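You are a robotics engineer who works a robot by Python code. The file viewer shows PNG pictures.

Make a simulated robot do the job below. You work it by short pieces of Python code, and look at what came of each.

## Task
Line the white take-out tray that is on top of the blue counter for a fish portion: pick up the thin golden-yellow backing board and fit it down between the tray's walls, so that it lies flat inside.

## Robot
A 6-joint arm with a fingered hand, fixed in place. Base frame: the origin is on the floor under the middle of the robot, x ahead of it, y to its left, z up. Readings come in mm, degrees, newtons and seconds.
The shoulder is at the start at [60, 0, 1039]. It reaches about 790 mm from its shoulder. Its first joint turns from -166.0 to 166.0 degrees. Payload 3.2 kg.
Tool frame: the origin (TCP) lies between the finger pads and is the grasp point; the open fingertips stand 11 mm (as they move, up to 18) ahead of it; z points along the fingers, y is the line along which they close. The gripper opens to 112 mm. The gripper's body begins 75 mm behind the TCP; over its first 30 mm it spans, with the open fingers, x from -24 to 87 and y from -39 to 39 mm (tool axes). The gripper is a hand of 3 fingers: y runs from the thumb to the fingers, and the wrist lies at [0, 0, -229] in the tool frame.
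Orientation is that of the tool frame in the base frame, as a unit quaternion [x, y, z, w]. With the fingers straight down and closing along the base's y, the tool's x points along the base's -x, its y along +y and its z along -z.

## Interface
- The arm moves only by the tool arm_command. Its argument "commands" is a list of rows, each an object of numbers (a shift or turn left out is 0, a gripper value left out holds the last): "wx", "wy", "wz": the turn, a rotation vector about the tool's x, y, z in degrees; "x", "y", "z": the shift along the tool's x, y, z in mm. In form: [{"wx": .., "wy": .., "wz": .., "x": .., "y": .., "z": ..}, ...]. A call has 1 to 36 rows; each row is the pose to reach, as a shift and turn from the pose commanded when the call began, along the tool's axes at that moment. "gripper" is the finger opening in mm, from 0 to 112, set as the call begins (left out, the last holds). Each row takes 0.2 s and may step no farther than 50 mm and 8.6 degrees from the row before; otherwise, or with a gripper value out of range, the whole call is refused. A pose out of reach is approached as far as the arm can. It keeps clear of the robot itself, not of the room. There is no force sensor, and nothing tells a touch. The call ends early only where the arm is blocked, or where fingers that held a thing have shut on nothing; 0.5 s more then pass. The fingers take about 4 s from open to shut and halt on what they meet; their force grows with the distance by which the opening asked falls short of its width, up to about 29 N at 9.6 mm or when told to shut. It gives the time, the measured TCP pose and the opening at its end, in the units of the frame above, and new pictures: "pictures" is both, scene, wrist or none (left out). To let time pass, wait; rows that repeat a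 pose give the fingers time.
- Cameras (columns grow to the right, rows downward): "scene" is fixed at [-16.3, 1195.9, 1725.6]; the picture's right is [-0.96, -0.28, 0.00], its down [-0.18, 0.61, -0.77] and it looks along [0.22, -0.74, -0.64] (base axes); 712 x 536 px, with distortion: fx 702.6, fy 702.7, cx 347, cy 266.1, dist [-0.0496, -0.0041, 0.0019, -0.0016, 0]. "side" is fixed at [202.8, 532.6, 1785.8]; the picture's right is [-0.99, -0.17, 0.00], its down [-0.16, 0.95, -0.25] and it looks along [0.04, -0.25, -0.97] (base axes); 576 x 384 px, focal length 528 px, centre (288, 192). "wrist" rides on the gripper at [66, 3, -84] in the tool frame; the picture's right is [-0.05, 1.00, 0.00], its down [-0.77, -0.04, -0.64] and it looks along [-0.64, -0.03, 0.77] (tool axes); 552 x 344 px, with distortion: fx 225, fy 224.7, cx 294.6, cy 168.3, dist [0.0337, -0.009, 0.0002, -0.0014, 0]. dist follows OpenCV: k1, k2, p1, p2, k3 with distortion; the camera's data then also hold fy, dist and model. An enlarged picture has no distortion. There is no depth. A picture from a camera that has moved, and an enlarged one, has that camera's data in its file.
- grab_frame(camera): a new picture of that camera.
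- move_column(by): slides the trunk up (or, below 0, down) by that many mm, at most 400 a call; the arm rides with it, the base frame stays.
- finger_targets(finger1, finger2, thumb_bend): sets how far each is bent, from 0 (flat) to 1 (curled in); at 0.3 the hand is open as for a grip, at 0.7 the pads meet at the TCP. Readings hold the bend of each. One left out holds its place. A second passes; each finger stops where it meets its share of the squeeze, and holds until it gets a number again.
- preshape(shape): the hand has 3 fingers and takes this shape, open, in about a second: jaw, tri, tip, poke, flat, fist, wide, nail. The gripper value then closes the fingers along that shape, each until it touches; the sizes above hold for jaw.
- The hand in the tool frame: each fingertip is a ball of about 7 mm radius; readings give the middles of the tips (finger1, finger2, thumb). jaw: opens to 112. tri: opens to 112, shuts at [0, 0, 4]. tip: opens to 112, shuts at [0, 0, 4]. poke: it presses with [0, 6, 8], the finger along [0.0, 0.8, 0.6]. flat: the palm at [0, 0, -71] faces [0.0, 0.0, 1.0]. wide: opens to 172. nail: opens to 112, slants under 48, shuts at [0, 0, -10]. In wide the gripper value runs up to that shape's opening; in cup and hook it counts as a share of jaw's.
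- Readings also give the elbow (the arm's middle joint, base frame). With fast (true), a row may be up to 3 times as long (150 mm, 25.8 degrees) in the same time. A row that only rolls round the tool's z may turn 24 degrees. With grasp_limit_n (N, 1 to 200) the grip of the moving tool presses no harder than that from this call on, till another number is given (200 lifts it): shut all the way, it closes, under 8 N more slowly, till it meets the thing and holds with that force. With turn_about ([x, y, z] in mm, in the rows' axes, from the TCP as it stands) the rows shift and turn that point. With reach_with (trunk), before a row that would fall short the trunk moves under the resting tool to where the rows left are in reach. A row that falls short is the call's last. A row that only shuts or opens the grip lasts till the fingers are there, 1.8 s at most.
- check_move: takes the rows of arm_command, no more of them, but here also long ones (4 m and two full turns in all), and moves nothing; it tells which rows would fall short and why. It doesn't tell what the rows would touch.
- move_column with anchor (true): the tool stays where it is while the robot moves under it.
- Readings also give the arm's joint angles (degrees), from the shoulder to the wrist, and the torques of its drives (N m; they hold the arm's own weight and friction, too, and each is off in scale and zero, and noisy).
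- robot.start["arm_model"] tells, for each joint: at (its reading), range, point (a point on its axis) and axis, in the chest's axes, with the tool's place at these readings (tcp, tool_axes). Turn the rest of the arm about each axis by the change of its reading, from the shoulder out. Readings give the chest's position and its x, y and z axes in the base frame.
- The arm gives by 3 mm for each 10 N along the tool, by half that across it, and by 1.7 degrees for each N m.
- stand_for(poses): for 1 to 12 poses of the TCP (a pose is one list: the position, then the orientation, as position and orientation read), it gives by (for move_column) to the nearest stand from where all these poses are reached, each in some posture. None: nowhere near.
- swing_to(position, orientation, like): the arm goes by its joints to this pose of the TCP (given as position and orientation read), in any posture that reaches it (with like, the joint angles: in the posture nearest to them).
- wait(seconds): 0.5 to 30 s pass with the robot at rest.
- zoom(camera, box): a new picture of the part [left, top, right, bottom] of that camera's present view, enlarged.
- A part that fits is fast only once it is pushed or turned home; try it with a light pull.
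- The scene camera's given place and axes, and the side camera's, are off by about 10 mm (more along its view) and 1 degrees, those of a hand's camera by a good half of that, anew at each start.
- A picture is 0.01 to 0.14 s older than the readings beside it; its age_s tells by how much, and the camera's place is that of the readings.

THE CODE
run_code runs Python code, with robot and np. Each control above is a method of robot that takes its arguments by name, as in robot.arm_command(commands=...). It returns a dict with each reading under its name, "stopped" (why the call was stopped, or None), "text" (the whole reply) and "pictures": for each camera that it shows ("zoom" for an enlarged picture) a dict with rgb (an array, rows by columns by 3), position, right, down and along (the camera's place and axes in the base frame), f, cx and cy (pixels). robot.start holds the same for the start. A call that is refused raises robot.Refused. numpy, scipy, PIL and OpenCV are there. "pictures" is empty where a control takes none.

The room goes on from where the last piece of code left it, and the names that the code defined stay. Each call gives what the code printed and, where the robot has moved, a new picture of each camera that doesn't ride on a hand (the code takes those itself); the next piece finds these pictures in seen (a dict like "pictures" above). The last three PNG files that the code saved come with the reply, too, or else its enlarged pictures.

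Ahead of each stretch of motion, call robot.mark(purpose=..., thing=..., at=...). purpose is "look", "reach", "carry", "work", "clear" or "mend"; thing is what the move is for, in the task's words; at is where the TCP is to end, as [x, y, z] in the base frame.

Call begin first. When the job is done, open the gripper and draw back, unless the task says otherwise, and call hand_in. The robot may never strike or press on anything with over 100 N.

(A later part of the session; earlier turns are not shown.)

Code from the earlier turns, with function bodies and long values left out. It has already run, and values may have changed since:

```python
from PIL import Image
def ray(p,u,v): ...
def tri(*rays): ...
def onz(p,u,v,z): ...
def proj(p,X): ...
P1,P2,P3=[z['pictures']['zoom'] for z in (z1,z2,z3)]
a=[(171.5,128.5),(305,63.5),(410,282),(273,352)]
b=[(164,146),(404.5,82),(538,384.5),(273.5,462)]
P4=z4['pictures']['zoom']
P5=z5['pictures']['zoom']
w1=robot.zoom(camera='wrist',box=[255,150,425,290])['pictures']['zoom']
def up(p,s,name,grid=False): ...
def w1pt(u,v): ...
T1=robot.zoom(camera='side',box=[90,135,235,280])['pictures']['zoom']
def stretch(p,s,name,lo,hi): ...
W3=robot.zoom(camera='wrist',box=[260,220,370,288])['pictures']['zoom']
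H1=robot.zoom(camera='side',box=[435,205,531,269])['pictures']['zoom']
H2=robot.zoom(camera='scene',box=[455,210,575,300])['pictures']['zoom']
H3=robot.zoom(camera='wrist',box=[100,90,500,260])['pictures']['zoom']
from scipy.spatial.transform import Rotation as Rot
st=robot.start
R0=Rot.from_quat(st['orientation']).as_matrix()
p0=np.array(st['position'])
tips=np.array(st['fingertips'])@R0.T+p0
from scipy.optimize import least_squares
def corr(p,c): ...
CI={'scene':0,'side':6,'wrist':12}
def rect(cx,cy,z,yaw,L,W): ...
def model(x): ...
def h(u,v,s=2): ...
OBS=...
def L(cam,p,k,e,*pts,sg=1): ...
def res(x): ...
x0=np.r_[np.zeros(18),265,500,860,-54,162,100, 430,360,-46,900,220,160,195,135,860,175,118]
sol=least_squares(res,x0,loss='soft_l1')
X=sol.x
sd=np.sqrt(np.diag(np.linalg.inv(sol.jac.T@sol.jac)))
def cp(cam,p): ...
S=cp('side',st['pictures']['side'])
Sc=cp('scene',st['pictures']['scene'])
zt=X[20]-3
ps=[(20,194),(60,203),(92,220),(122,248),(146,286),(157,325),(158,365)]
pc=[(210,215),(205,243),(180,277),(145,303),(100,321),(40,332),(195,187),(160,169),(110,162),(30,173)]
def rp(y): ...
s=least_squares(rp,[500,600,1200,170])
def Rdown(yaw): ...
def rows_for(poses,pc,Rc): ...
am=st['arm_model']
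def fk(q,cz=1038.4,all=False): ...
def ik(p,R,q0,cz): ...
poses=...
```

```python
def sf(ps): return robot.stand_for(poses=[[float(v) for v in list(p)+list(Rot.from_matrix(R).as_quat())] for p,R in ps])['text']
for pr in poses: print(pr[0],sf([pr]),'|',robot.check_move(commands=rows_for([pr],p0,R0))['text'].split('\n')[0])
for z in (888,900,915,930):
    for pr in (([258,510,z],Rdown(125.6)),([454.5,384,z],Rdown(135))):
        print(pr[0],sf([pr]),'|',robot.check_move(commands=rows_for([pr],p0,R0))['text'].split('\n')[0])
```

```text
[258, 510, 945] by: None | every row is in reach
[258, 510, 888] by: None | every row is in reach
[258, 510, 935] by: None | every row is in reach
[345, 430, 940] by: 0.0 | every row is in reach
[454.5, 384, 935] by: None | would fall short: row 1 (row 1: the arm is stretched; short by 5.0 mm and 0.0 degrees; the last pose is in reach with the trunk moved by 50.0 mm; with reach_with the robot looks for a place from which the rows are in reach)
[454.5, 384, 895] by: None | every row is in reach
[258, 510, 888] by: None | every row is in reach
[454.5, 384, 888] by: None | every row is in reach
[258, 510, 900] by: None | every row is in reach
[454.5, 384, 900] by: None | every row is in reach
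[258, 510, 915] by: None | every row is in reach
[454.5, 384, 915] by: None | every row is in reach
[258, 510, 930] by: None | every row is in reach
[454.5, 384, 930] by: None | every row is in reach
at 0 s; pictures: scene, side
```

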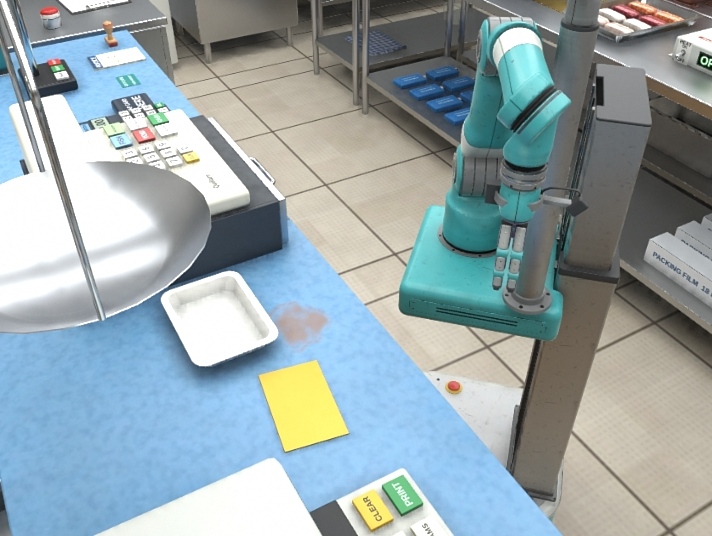

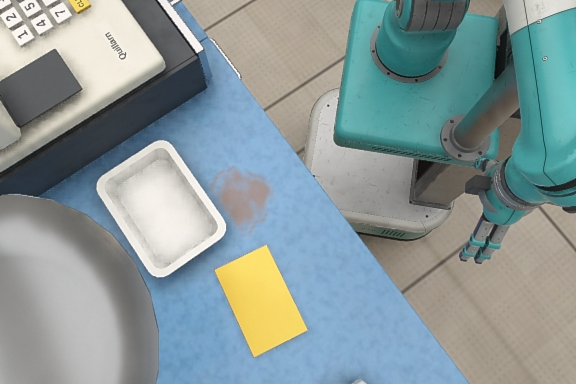

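```python
cur={'p':p0.copy(),'R':R0.copy()}
def path(wps,step=35,ang=7,ease=True,nmin=2):
    # smooth path through waypoints [(p,R)], from the commanded pose
    from scipy.interpolate import PchipInterpolator
    P=np.array([cur['p']]+[np.array(w[0],float) for w in wps])
    W=np.array([np.zeros(3)]+[np.degrees(Rot.from_matrix(cur['R'].T@w[1]).as_rotvec()) for w in wps])
    seg=np.maximum(np.linalg.norm(np.diff(P,axis=0),axis=1)/step,np.linalg.norm(np.diff(W,axis=0),axis=1)/ang)
    s=np.r_[0,np.cumsum(seg)];n=max(nmin,int(np.ceil(s[-1]*(1.3 if ease else 1))))
    t=np.arange(1,n+1)/n
    if ease: t=0.5*t+0.5*(3*t**2-2*t**3)
    fp=PchipInterpolator(s,P);fw=PchipInterpolator(s,W)
    return [(fp(k*s[-1]),cur['R']@Rot.from_rotvec(np.radians(fw(k*s[-1]))).as_matrix()) for k in t]
def go(ps,**kw):
    r=robot.arm_command(commands=rows_for(ps,cur['p'],cur['R']),**kw)
    cur['p'],cur['R']=np.array(ps[-1][0],float),ps[-1][1]
    print(r['text']);print('stopped',r['stopped'],'cmd',cur['p'],'err',np.array(r['position'])-cur['p'],np.degrees(Rot.from_matrix(cur['R'].T@Rot.from_quat(r['orientation']).as_matrix()).as_rotvec()))
    return r
robot.mark(purpose='reach',thing='golden-yellow backing board',at=[258,510,888])
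r=robot.move_column(by=58,anchor=True);print(r['text'])
cur={'p':np.array(r['position']),'R':Rot.from_quat(r['orientation']).as_matrix()}
ps=path([([200,478,990],Rdown(135)),([258.3,510,935],Rdown(125.6))])
c=robot.check_move(commands=rows_for(ps,cur['p'],cur['R']));print(len(ps),c['text'])
if 'every row is in reach' in c['text']:
    r=go(ps,pictures='wrist');rh=r;up(r['pictures']['wrist'],2,'a.png')
```

```text
time_s: 1.5
position: [-15.9, 357.6, 1111.8]
orientation: [0.0, 1.0, 0.001, -0.001]
grip_width: 111.9
shape: jaw
bend: [0.3, 0.3, 0.3]
fingertips: [[10.2, 62.0, 4.3], [-9.7, 61.5, 5.5], [0.4, -63.2, 3.7]]
joint angles: [-102.0, 14.0, 0.0, 90.6, -26.5, 89.9, -14.6]
joint torques: [0.34, -8.65, 0.4, -4.6, -0.14, 0.22, 0.04]
elbow: [38.1, 102.3, 1372.6]
trunk travel left (down, up): [-580.0, 10.0]
chest position: [-0.1, -0.1, 1095.4]
chest axes: [[1.0, -0.0001, 0.0001], [0.0001, 1.0, -0.0003], [-0.0001, 0.0003, 1.0]]
14 every row is in reach
fingertips at the last pose, as now bent (base frame): [[303.0, 554.0, 931.0], [315.0, 538.0, 931.0], [207.0, 473.0, 932.0]]
time_s: 4.8
position: [258.5, 510.0, 935.8]
orientation: [0.455, 0.89, -0.003, 0.002]
grip_width: 111.9
shape: jaw
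bend: [0.3, 0.3, 0.3]
fingertips: [[10.2, 62.0, 4.3], [-9.7, 61.5, 5.5], [0.4, -63.2, 3.7]]
joint angles: [-68.7, 66.8, 0.0, 34.0, -28.9, 95.2, 4.3]
joint torques: [0.5, -15.08, 0.46, -4.32, 0.04, 0.05, 0.09]
elbow: [163.4, 266.1, 1178.7]
joints allow a turn about the tool's z of: [160.0, -170.0]
trunk travel left (down, up): [-580.0, 10.0]
chest position: [-0.2, -0.2, 1095.4]
chest axes: [[1.0, 0.0, 0.0002], [0.0, 1.0, -0.0001], [-0.0002, 0.0001, 1.0]]
stopped None cmd [258.3 510.  935. ] err [0.2 0.  0.8] [ 0.2  -0.36 -0.24]
at 5 s; pictures: scene, side, a.png
```

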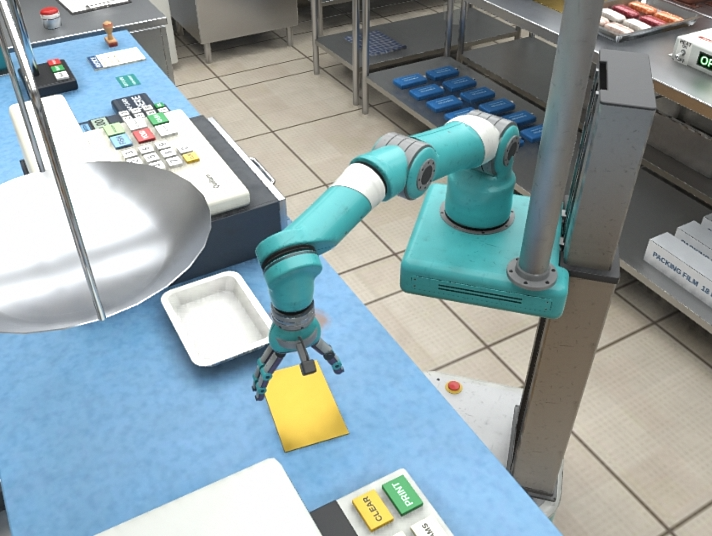

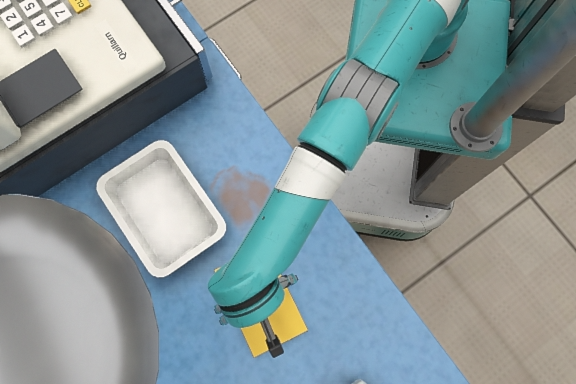

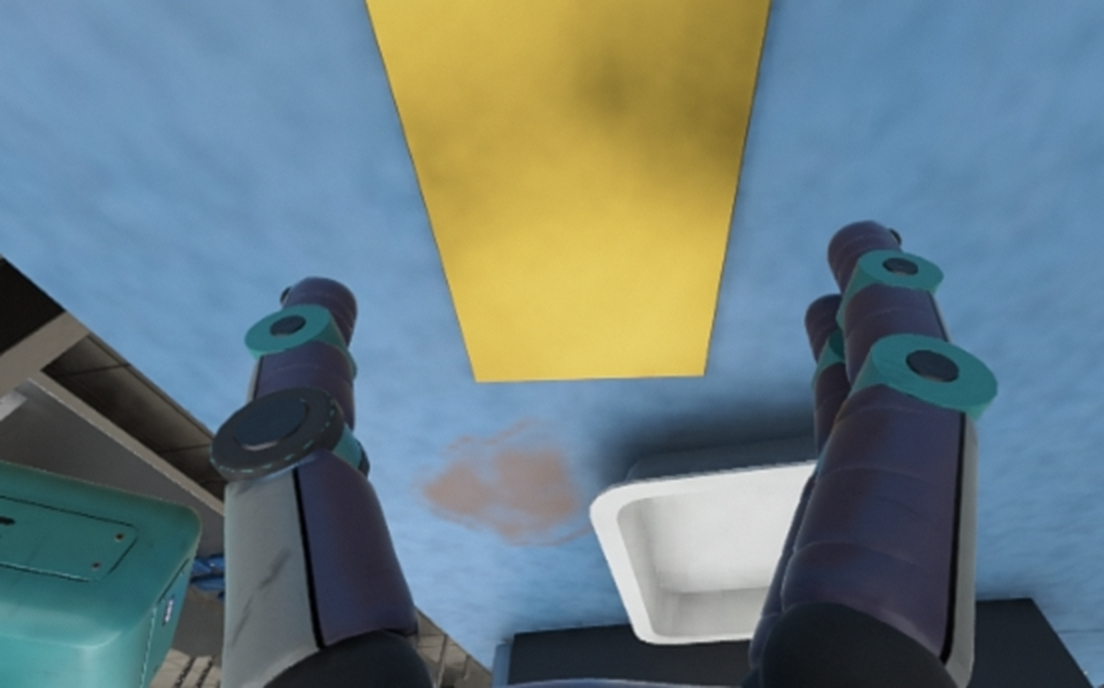

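```python
W4=robot.zoom(camera='wrist',box=[150,0,430,200])['pictures']['zoom']
W5=robot.zoom(camera='wrist',box=[280,215,430,330])['pictures']['zoom']
H4=robot.zoom(camera='scene',box=[240,325,360,415])['pictures']['zoom']
up(W4,2,'a.png');stretch(W5,2,'b.png',60,240);up(H4,2,'c.png')
def tipsof(r): return np.array(r['fingertips'])@Rot.from_quat(r['orientation']).as_matrix().T+np.array(r['position'])
tips2=tipsof(rh)
print(proj(cp('scene',H4),tips2)*2);print(proj(cp('wrist',W4),model(X)['B'])*2)
```

```text
[[ 262.87  848.19]
 [ 228.28  739.7 ]
 [1177.74  530.72]]
[[ 769.45  645.31]
 [ 373.45  657.32]
 [ 115.75 -259.02]
 [ 933.65 -309.6 ]]
at 5 s; pictures: a.png, b.png, c.png
```

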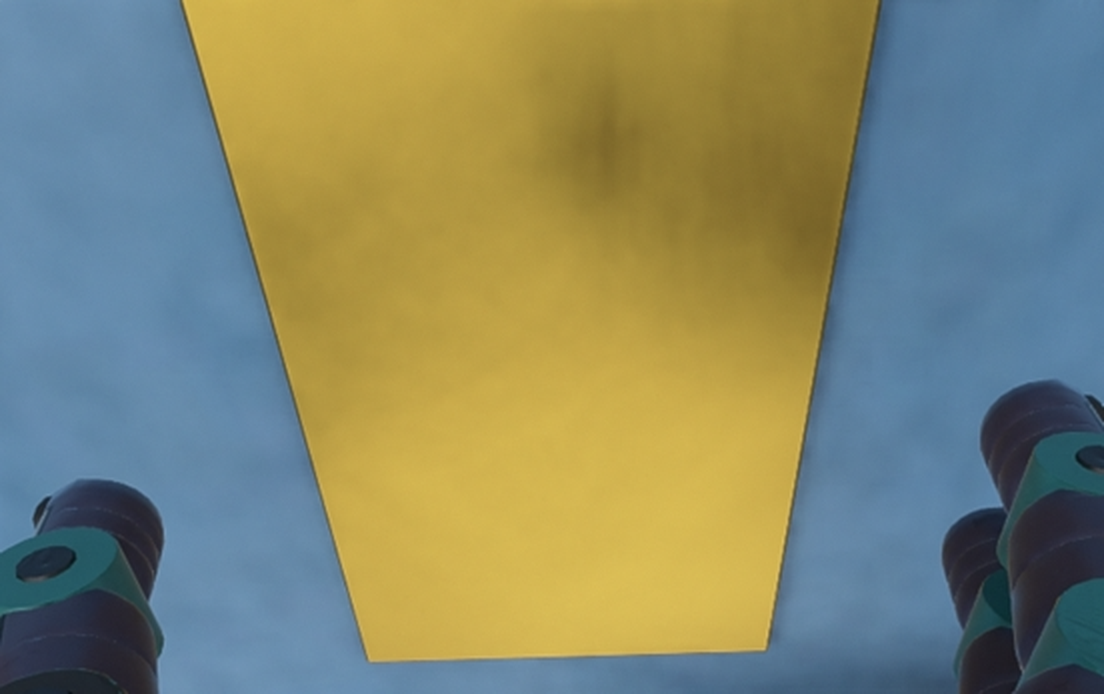

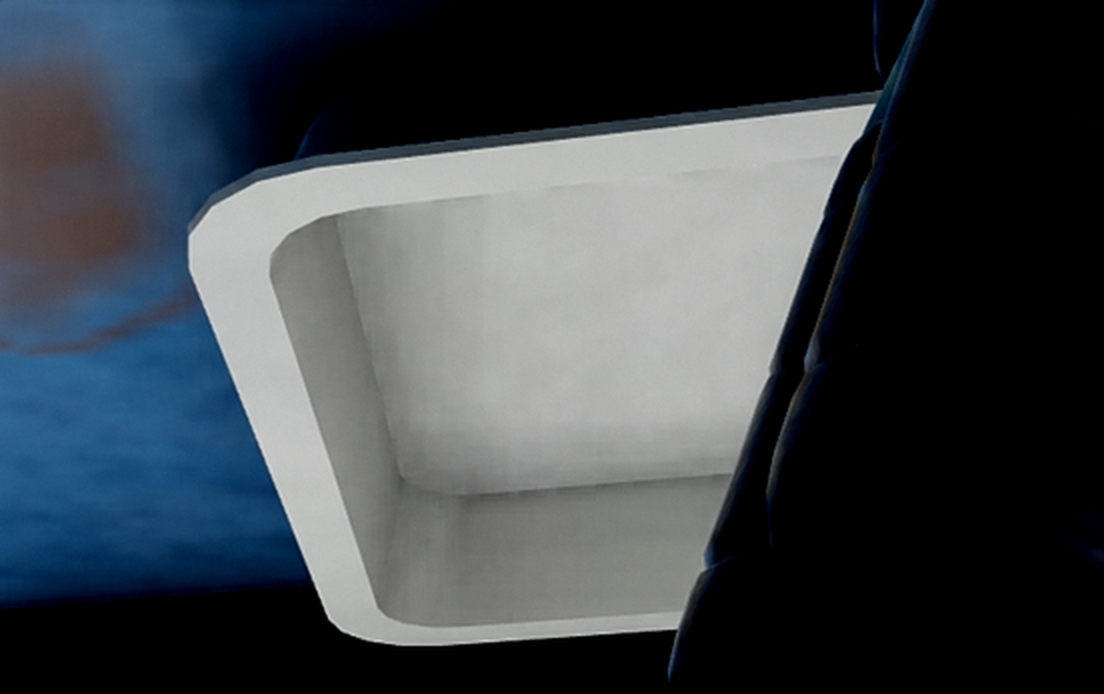

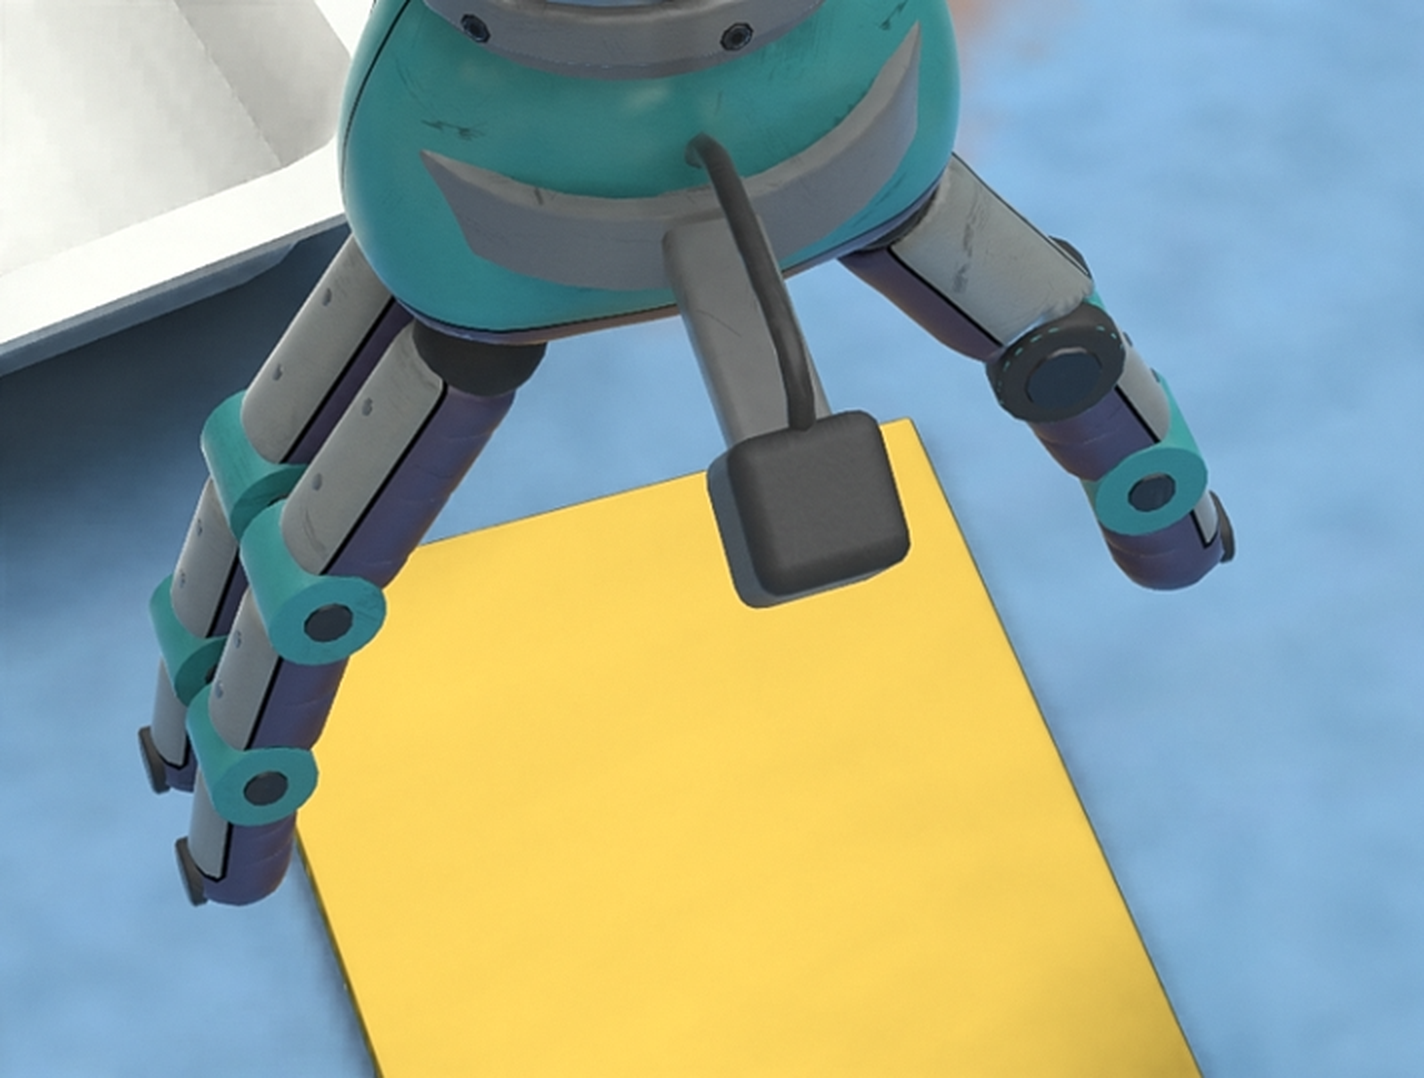

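```python
OBS+=[('wrist',W4,'pt',('B',0),h(768,651),1),('wrist',W4,'pt',('B',1),h(368,662),1)]
L('wrist',W4,'B',1,(181,2));L('wrist',W4,'B',3,(880,2))
L('wrist',W5,'O',2,(330,165),(870,104));L('wrist',W5,'O',1,(191,275),(328,615));L('wrist',W5,'O',0,(460,645),(675,629))
L('wrist',W5,'I',2,(385,206),(830,157),sg=2);L('wrist',W5,'I',1,(271,280),(378,606));L('wrist',W5,'I',0,(460,626),(680,611))
L('wrist',W5,'F',1,(338,225),(399,470),sg=2);L('wrist',W5,'F',0,(470,495),(728,474),sg=2)
OBS+=[('scene',H4,'fix',tips2[0],h(240,852),4),('scene',H4,'fix',tips2[2],h(1166,532),4)]
sol=least_squares(res,X,loss='soft_l1');X=sol.x
def rep():
    sd=np.sqrt(np.diag(np.linalg.inv(sol.jac.T@sol.jac)))
    print(X[:18].reshape(3,6));print(X[18:24],sd[18:24]);print(X[24:35],sd[24:35]);print(np.sqrt(np.mean(sol.fun**2)),np.abs(sol.fun).max())
rep()
B=model(X)['B']
q=cp('scene',P5)
for t in (0,2,3,4,5): print(t,proj(q,B[[2,3]]-[0,0,t]).ravel())
Z=robot.zoom(camera='scene',box=[265,425,325,465])['pictures']['zoom']
q=cp('scene',Z);c=proj(q,B[3])[0];print(c,proj(q,B[3]-[0,0,3])[0]-c)
u,v=int(c[0]),int(c[1]);Image.fromarray(Z['rgb'][v-40:v+30,u-30:u+70]).resize((1000,700),Image.LANCZOS).save('a.png')
P,Rt=fk(np.array(rh['joint angles']),1095.4);print(P,np.degrees(Rot.from_matrix(cur['R'].T@Rt).as_rotvec()))
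```

```text
[[  4.33 -14.03   8.14   0.67   0.06   0.76]
 [  0.65   6.57  -5.54  -0.59  -0.15   0.32]
 [  0.37   2.52   3.18  -0.04   0.35  -0.01]]
[256.76 509.25 880.58 -54.5  159.38  99.13] [0.67 0.75 1.18 0.19 0.55 0.42]
[451.43 383.68 -45.06 907.73 211.9  150.56 186.82 126.25 882.74 168.95 108.06] [0.81 1.23 0.18 1.24 0.69 0.48 0.64 0.53 1.43 1.36 0.85]
0.5114962769851207 1.856455278546525
0 [624.26 292.15 118.82 441.23]
2 [624.34 298.81 119.52 447.88]
3 [624.38 302.14 119.87 451.19]
4 [624.42 305.46 120.22 454.51]
5 [624.46 308.77 120.57 457.81]
[237.73 349.14] [ 1.58 14.94]
[259.45 509.24 936.55] [ 0.16 -0.31 -0.12]
at 5 s; pictures: a.png
```

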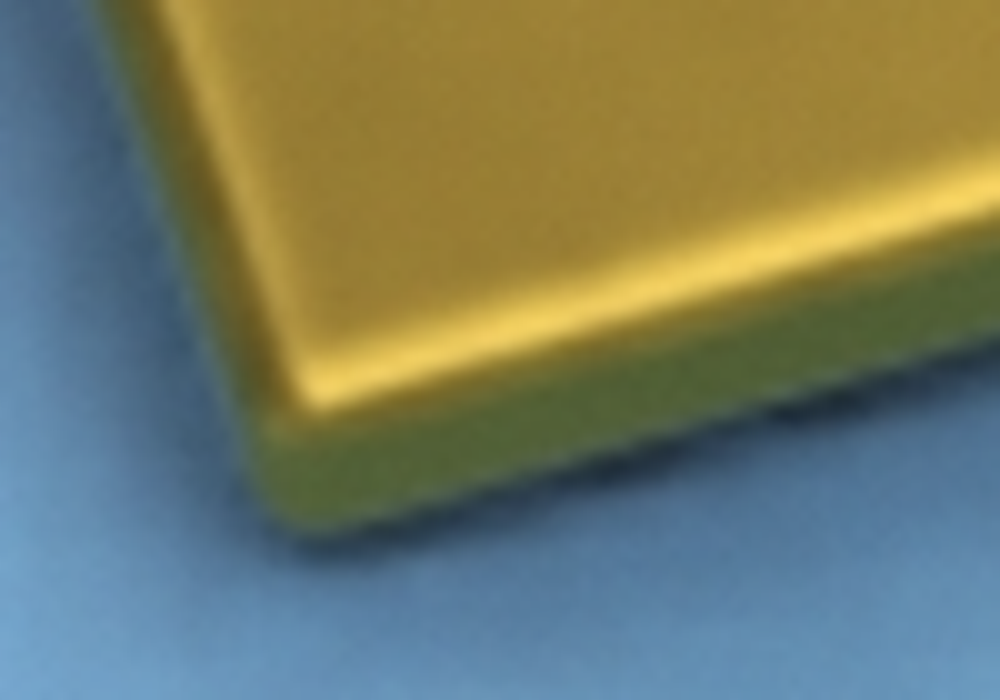

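```python
Rg=Rdown(X[21]+180);pg=np.r_[X[18:20],0]+0.6*Rg[:,1]
robot.mark(purpose='reach',thing='golden-yellow backing board',at=[float(pg[0]),float(pg[1]),889.5])
ps=[(pg+[0,0,z],Rg) for z in (928,917,907,899,894,891,889.5)]
r=go(ps,gripper=107,pictures='wrist');rd=r
W6=robot.zoom(camera='wrist',box=[110,20,490,256])['pictures']['zoom']
H5=robot.zoom(camera='scene',box=[245,360,365,450])['pictures']['zoom']
up(W6,2,'a.png');up(H5,2,'b.png')
print(proj(cp('wrist',W6),model(X)['B'])*2)
```

```text
time_s: 6.4
position: [257.3, 509.7, 890.8]
orientation: [0.455, 0.89, -0.002, 0.002]
grip_width: 107.3
shape: jaw
bend: [0.32, 0.32, 0.32]
fingertips: [[10.1, 59.7, 5.0], [-10.8, 60.1, 4.0], [0.3, -60.8, 4.5]]
joint angles: [-68.9, 69.2, 0.0, 38.9, -25.1, 85.7, 8.3]
joint torques: [0.5, -14.53, 0.81, -3.96, -0.04, 0.04, 0.1]
elbow: [165.0, 266.7, 1167.7]
joints allow a turn about the tool's z of: [160.0, -180.0]
trunk travel left (down, up): [-580.0, 10.0]
chest position: [-0.1, -0.3, 1095.4]
chest axes: [[1.0, 0.0, 0.0001], [0.0, 1.0, 0.0], [-0.0001, 0.0, 1.0]]
stopped None cmd [257.25 509.6  889.5 ] err [0.05 0.1  1.3 ] [ 0.1  -0.31 -0.35]
[[ 746.75  625.79]
 [ 337.88  635.7 ]
 [ -59.81 -371.48]
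 [1048.85 -436.17]]
at 6 s; pictures: scene, side, a.png, b.png
```

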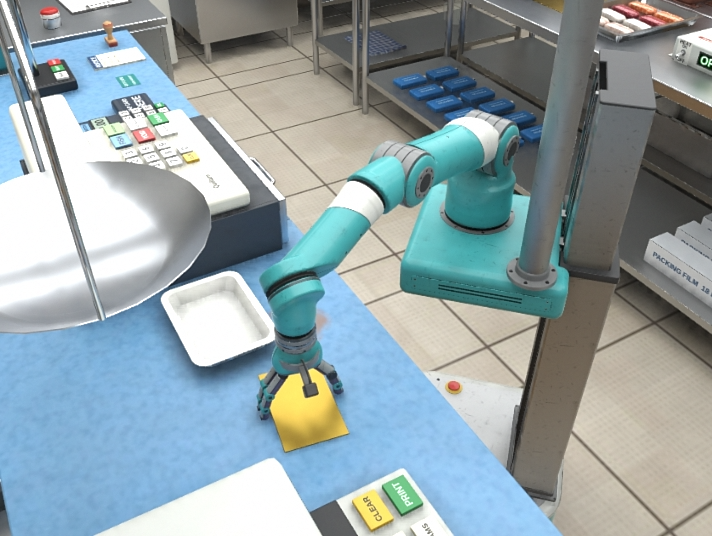

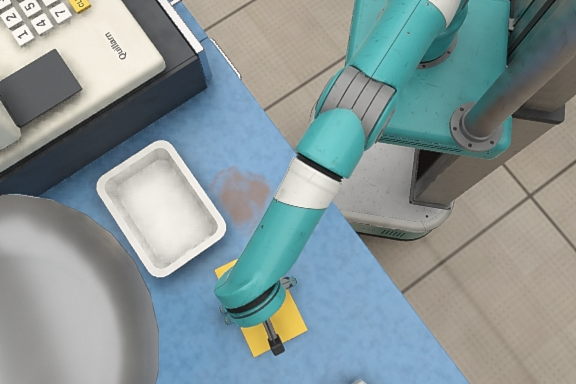

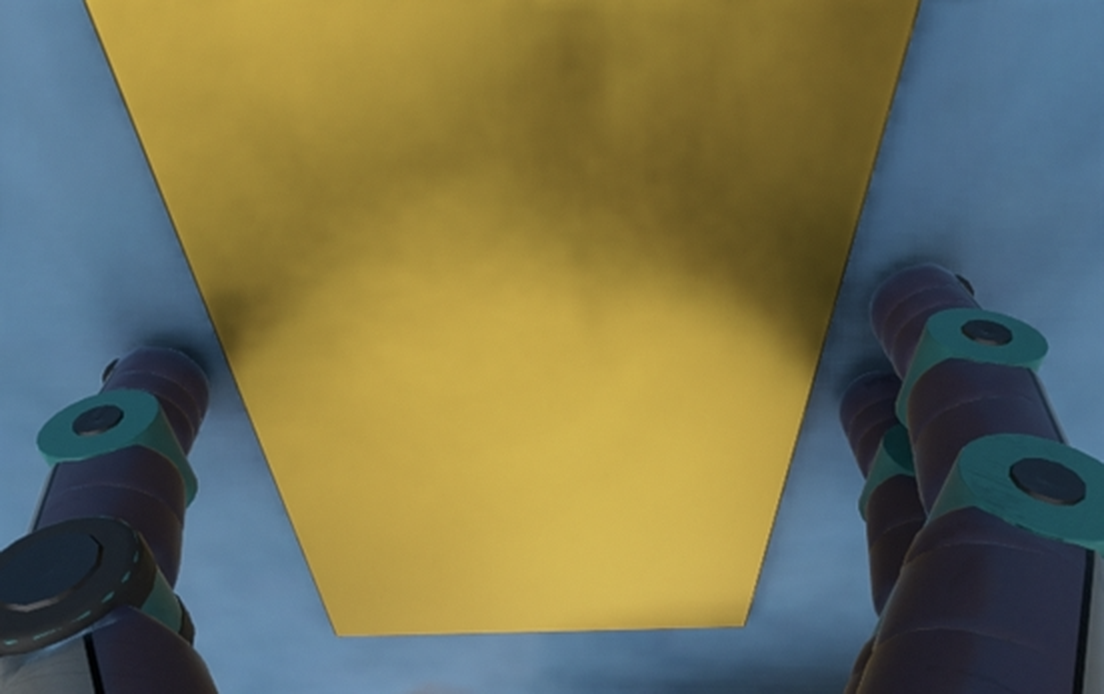

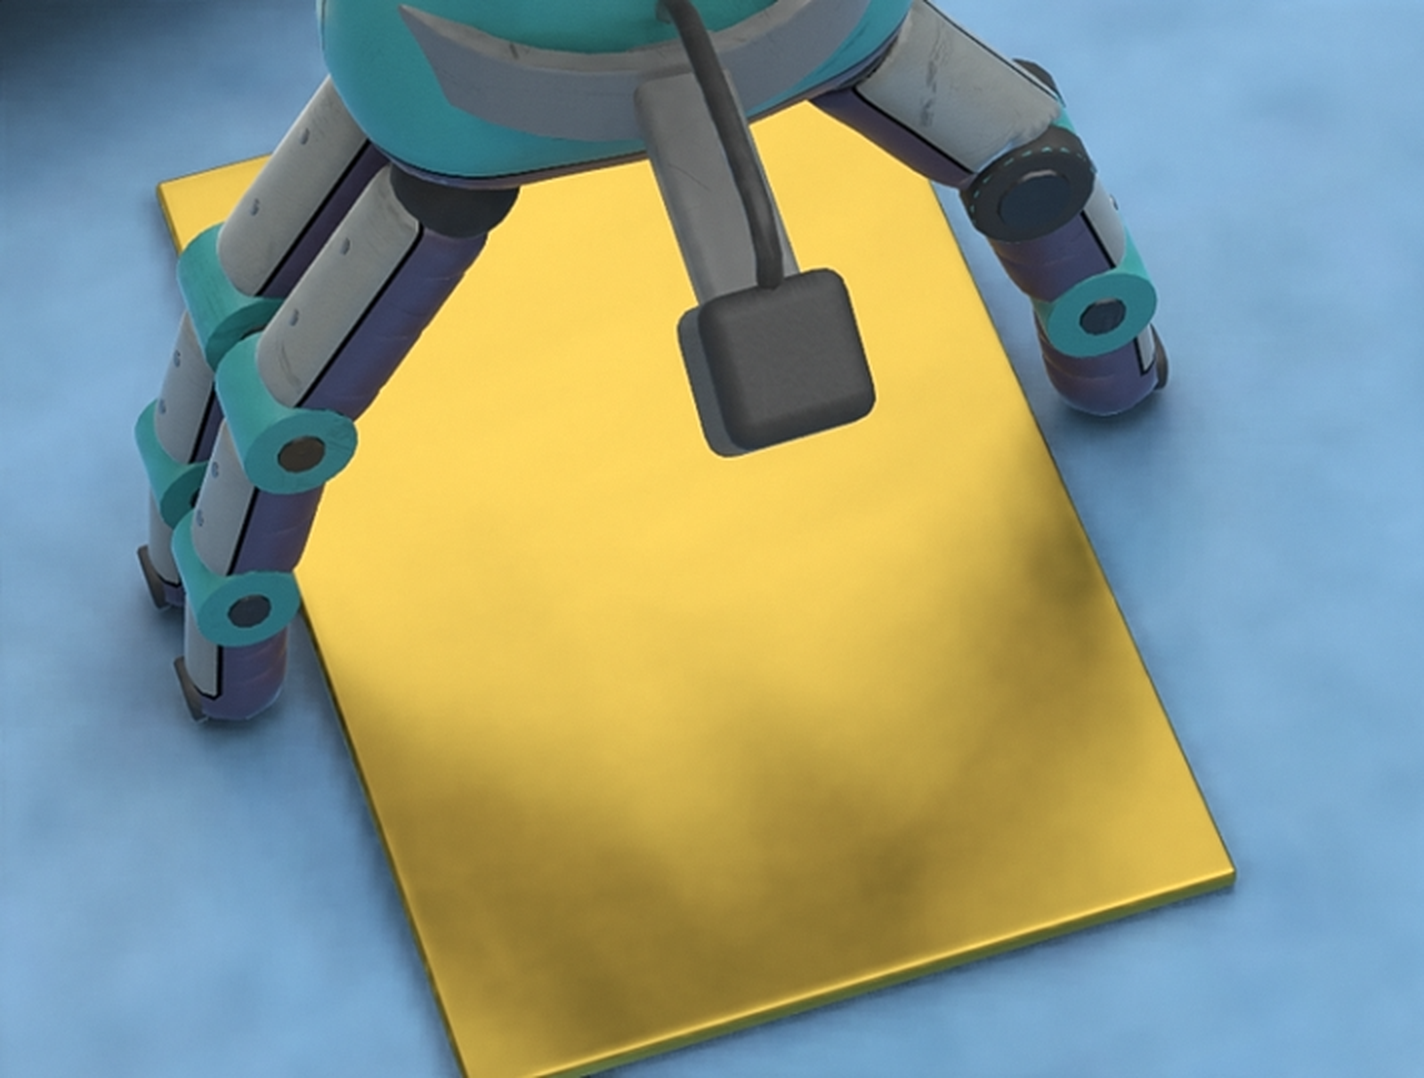

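```python
r=go([(pg+[0,0,887.7],Rg),(pg+[0,0,886.5],Rg)]);rd2=r
H6=robot.zoom(camera='scene',box=[245,360,365,450])['pictures']['zoom'];up(H6,2,'b.png')
```

```text
time_s: 7.1
position: [257.0, 509.0, 889.2]
orientation: [0.455, 0.89, 0.0, 0.002]
grip_width: 107.1
shape: jaw
bend: [0.32, 0.32, 0.32]
fingertips: [[9.7, 60.6, 4.5], [-9.6, 60.9, 4.3], [-0.3, -61.2, 3.3]]
joint angles: [-68.9, 69.0, 0.0, 39.7, -24.8, 84.7, 8.7]
joint torques: [1.01, -11.76, 0.71, -2.8, -0.11, 0.17, 0.12]
elbow: [164.0, 266.6, 1168.9]
joints allow a turn about the tool's z of: [160.0, -180.0]
trunk travel left (down, up): [-580.0, 10.0]
chest position: [0.5, -0.3, 1095.2]
chest axes: [[1.0, 0.0, 0.0004], [0.0, 1.0, 0.0003], [-0.0004, -0.0003, 1.0]]
stopped None cmd [257.25 509.6  886.5 ] err [-0.25 -0.6   2.7 ] [-0.1  -0.2  -0.35]
at 7 s; pictures: scene, side, b.png
```

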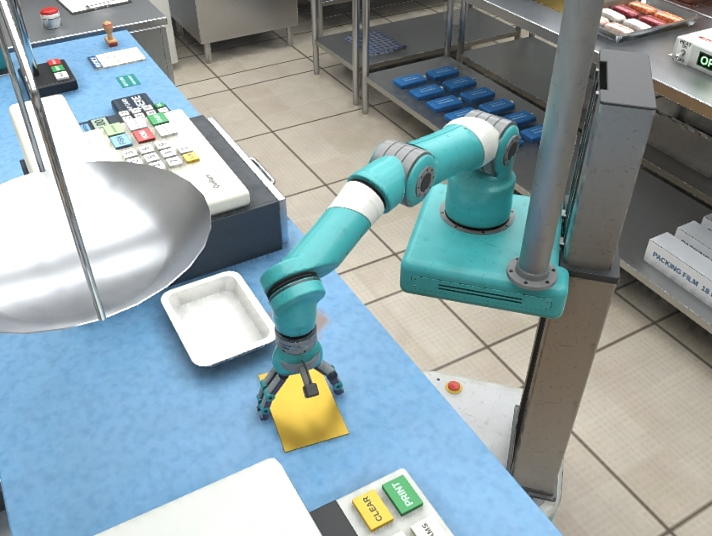

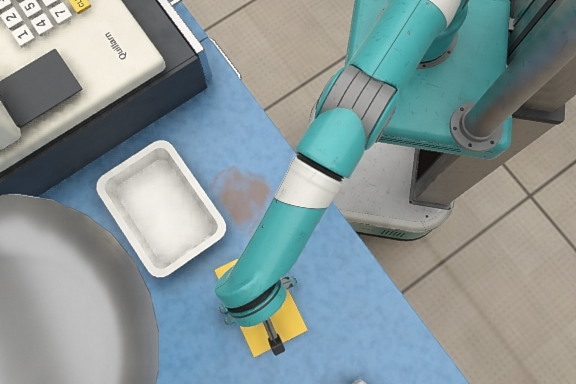

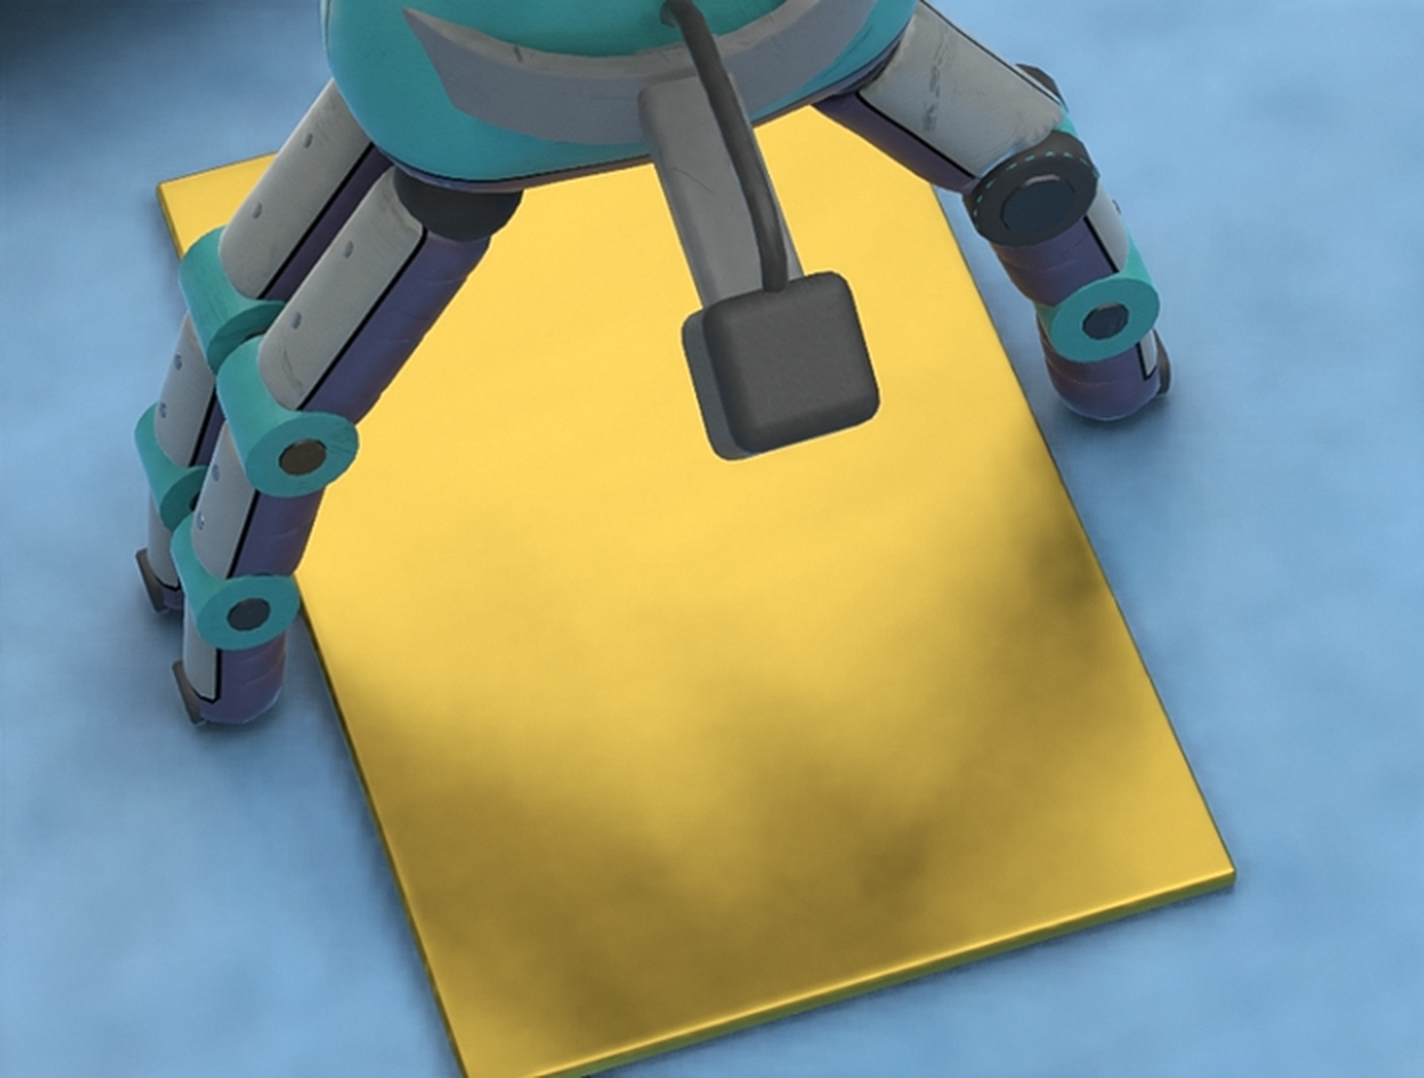

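```python
r=go([(pg+[0,0,z],Rg) for z in (886.8,887.1,887.4,887.5,887.5)],gripper=86,grasp_limit_n=7);rg=r
H7=robot.zoom(camera='scene',box=[245,360,365,450])['pictures']['zoom'];up(H7,2,'b.png')
W7=robot.zoom(camera='wrist',box=[110,20,490,256])['pictures']['zoom'];up(W7,2,'a.png')
```

```text
time_s: 8.8
position: [257.4, 509.1, 890.1]
orientation: [0.455, 0.89, -0.001, 0.001]
grip_width: 91.8
shape: jaw
bend: [0.38, 0.38, 0.36]
fingertips: [[9.5, 52.8, 3.4], [-10.5, 51.9, 4.4], [0.0, -56.3, 4.3]]
joint angles: [-68.8, 69.0, 0.0, 39.2, -24.9, 85.3, 8.3]
joint torques: [0.45, -11.5, 0.61, -2.52, -0.08, 0.53, -0.01]
elbow: [161.1, 268.0, 1167.7]
joints allow a turn about the tool's z of: [160.0, -180.0]
trunk travel left (down, up): [-580.0, 10.0]
chest position: [0.7, 0.0, 1095.1]
chest axes: [[1.0, 0.0001, 0.0002], [-0.0001, 1.0, 0.0], [-0.0002, 0.0, 1.0]]
stopped None cmd [257.25 509.6  887.5 ] err [ 0.15 -0.5   2.6 ] [ 0.05 -0.15 -0.35]
at 9 s; pictures: scene, side, b.png, a.png
```

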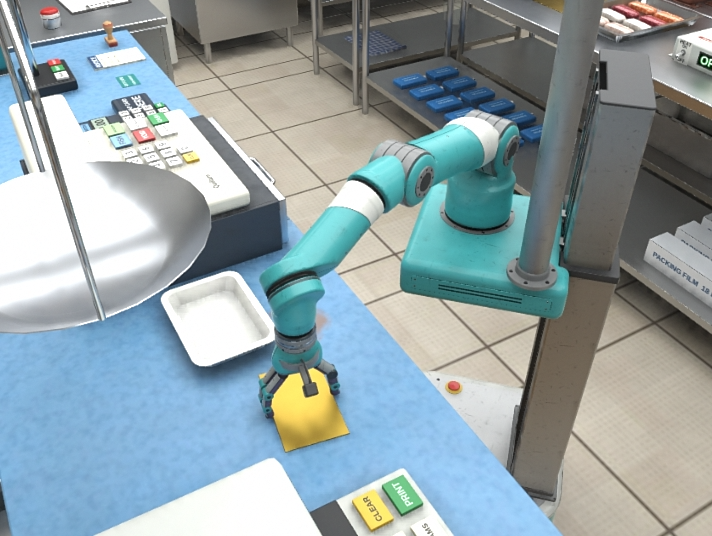

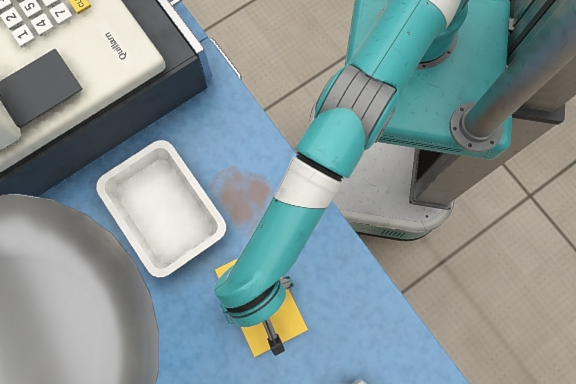

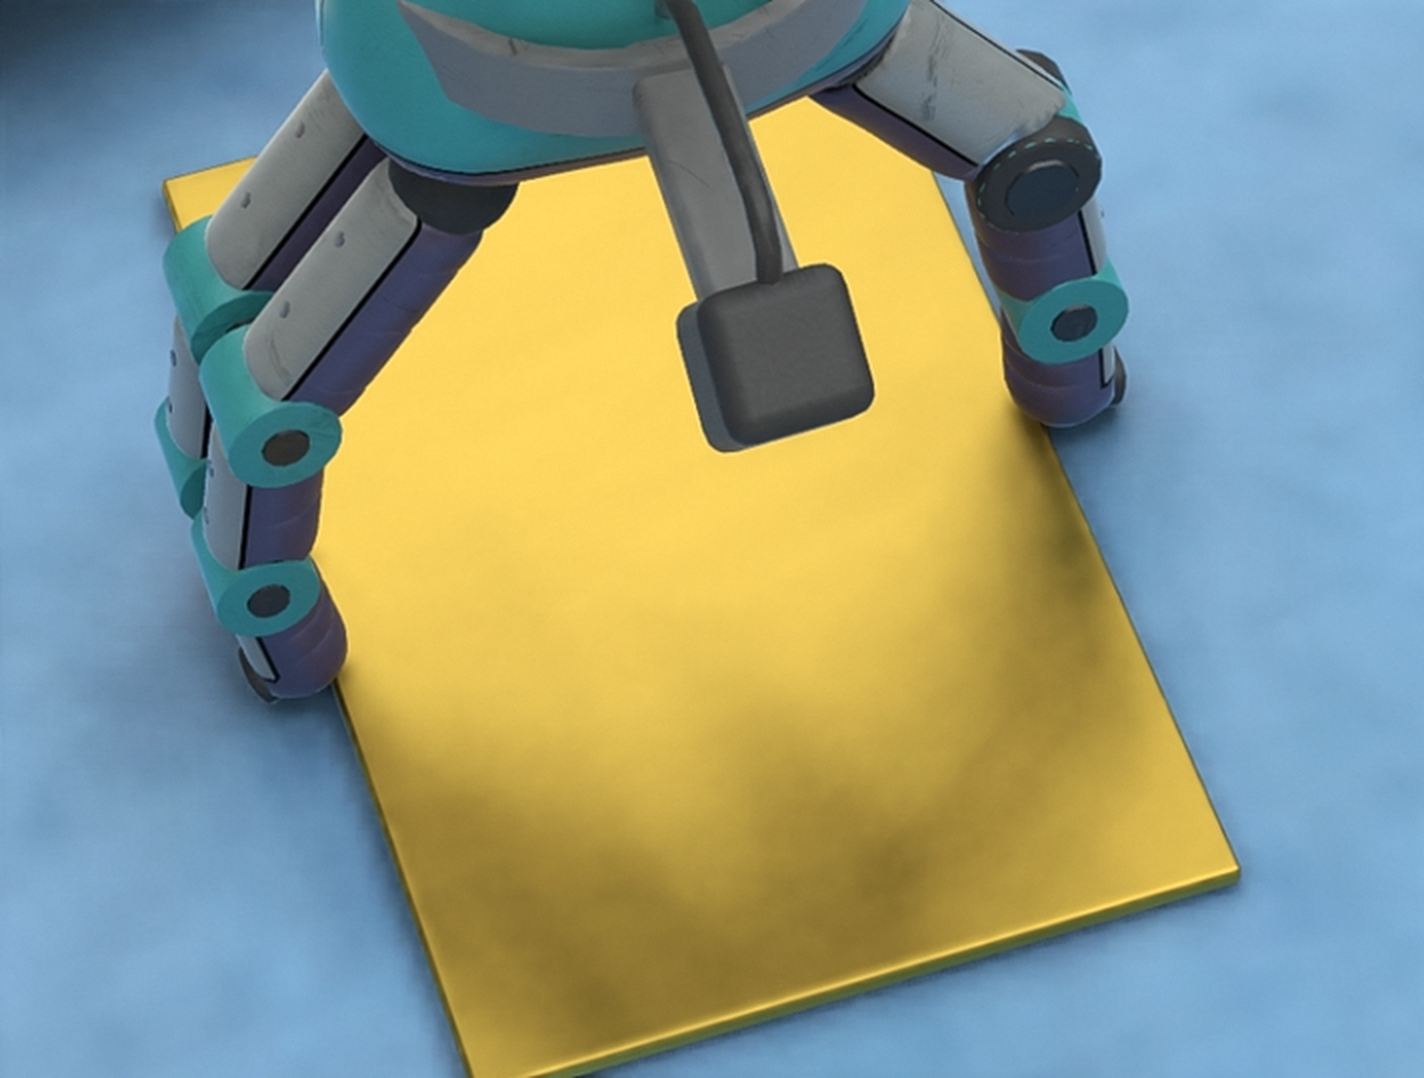

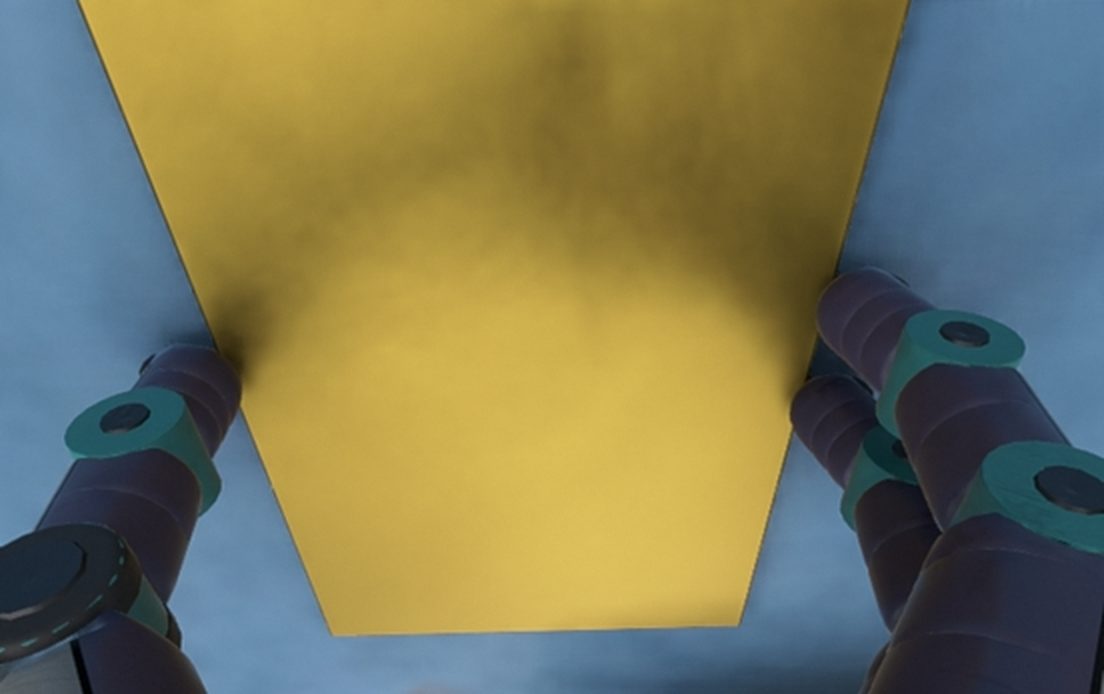

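```python
robot.mark(purpose='carry',thing='golden-yellow backing board',at=[452,384,915])
r=go([(pg+[0,0,z],Rg) for z in (890,893,897,902)]);rl=r
H8=robot.zoom(camera='scene',box=[245,360,365,450])['pictures']['zoom'];up(H8,2,'b.png')
W8=robot.zoom(camera='wrist',box=[110,20,490,256])['pictures']['zoom'];up(W8,2,'a.png')
```

```text
time_s: 10.2
position: [258.0, 509.2, 903.2]
orientation: [0.456, 0.89, -0.002, 0.003]
grip_width: 81.6
shape: jaw
bend: [0.4, 0.4, 0.41]
fingertips: [[9.3, 48.1, 3.8], [-9.4, 49.1, 3.6], [0.0, -49.4, 3.2]]
joint angles: [-68.8, 68.2, 0.0, 38.3, -25.9, 87.8, 7.4]
joint torques: [1.07, -14.24, 0.53, -4.78, -0.17, 0.17, 0.0]
elbow: [162.2, 272.0, 1172.6]
joints allow a turn about the tool's z of: [160.0, -180.0]
trunk travel left (down, up): [-578.0, 12.0]
chest position: [0.3, 0.4, 1094.7]
chest axes: [[1.0, 0.0, 0.0], [0.0, 1.0, -0.0003], [0.0, 0.0003, 1.0]]
stopped in row 4: the held thing left the tool; the commanded pose is now the measured one
stopped stopped in row 4: the held thing left the tool; the commanded pose is now the measured one cmd [257.25 509.6  902.  ] err [ 0.75 -0.4   1.2 ] [ 0.05 -0.41 -0.24]
at 10 s; pictures: scene, side, b.png, a.png
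```

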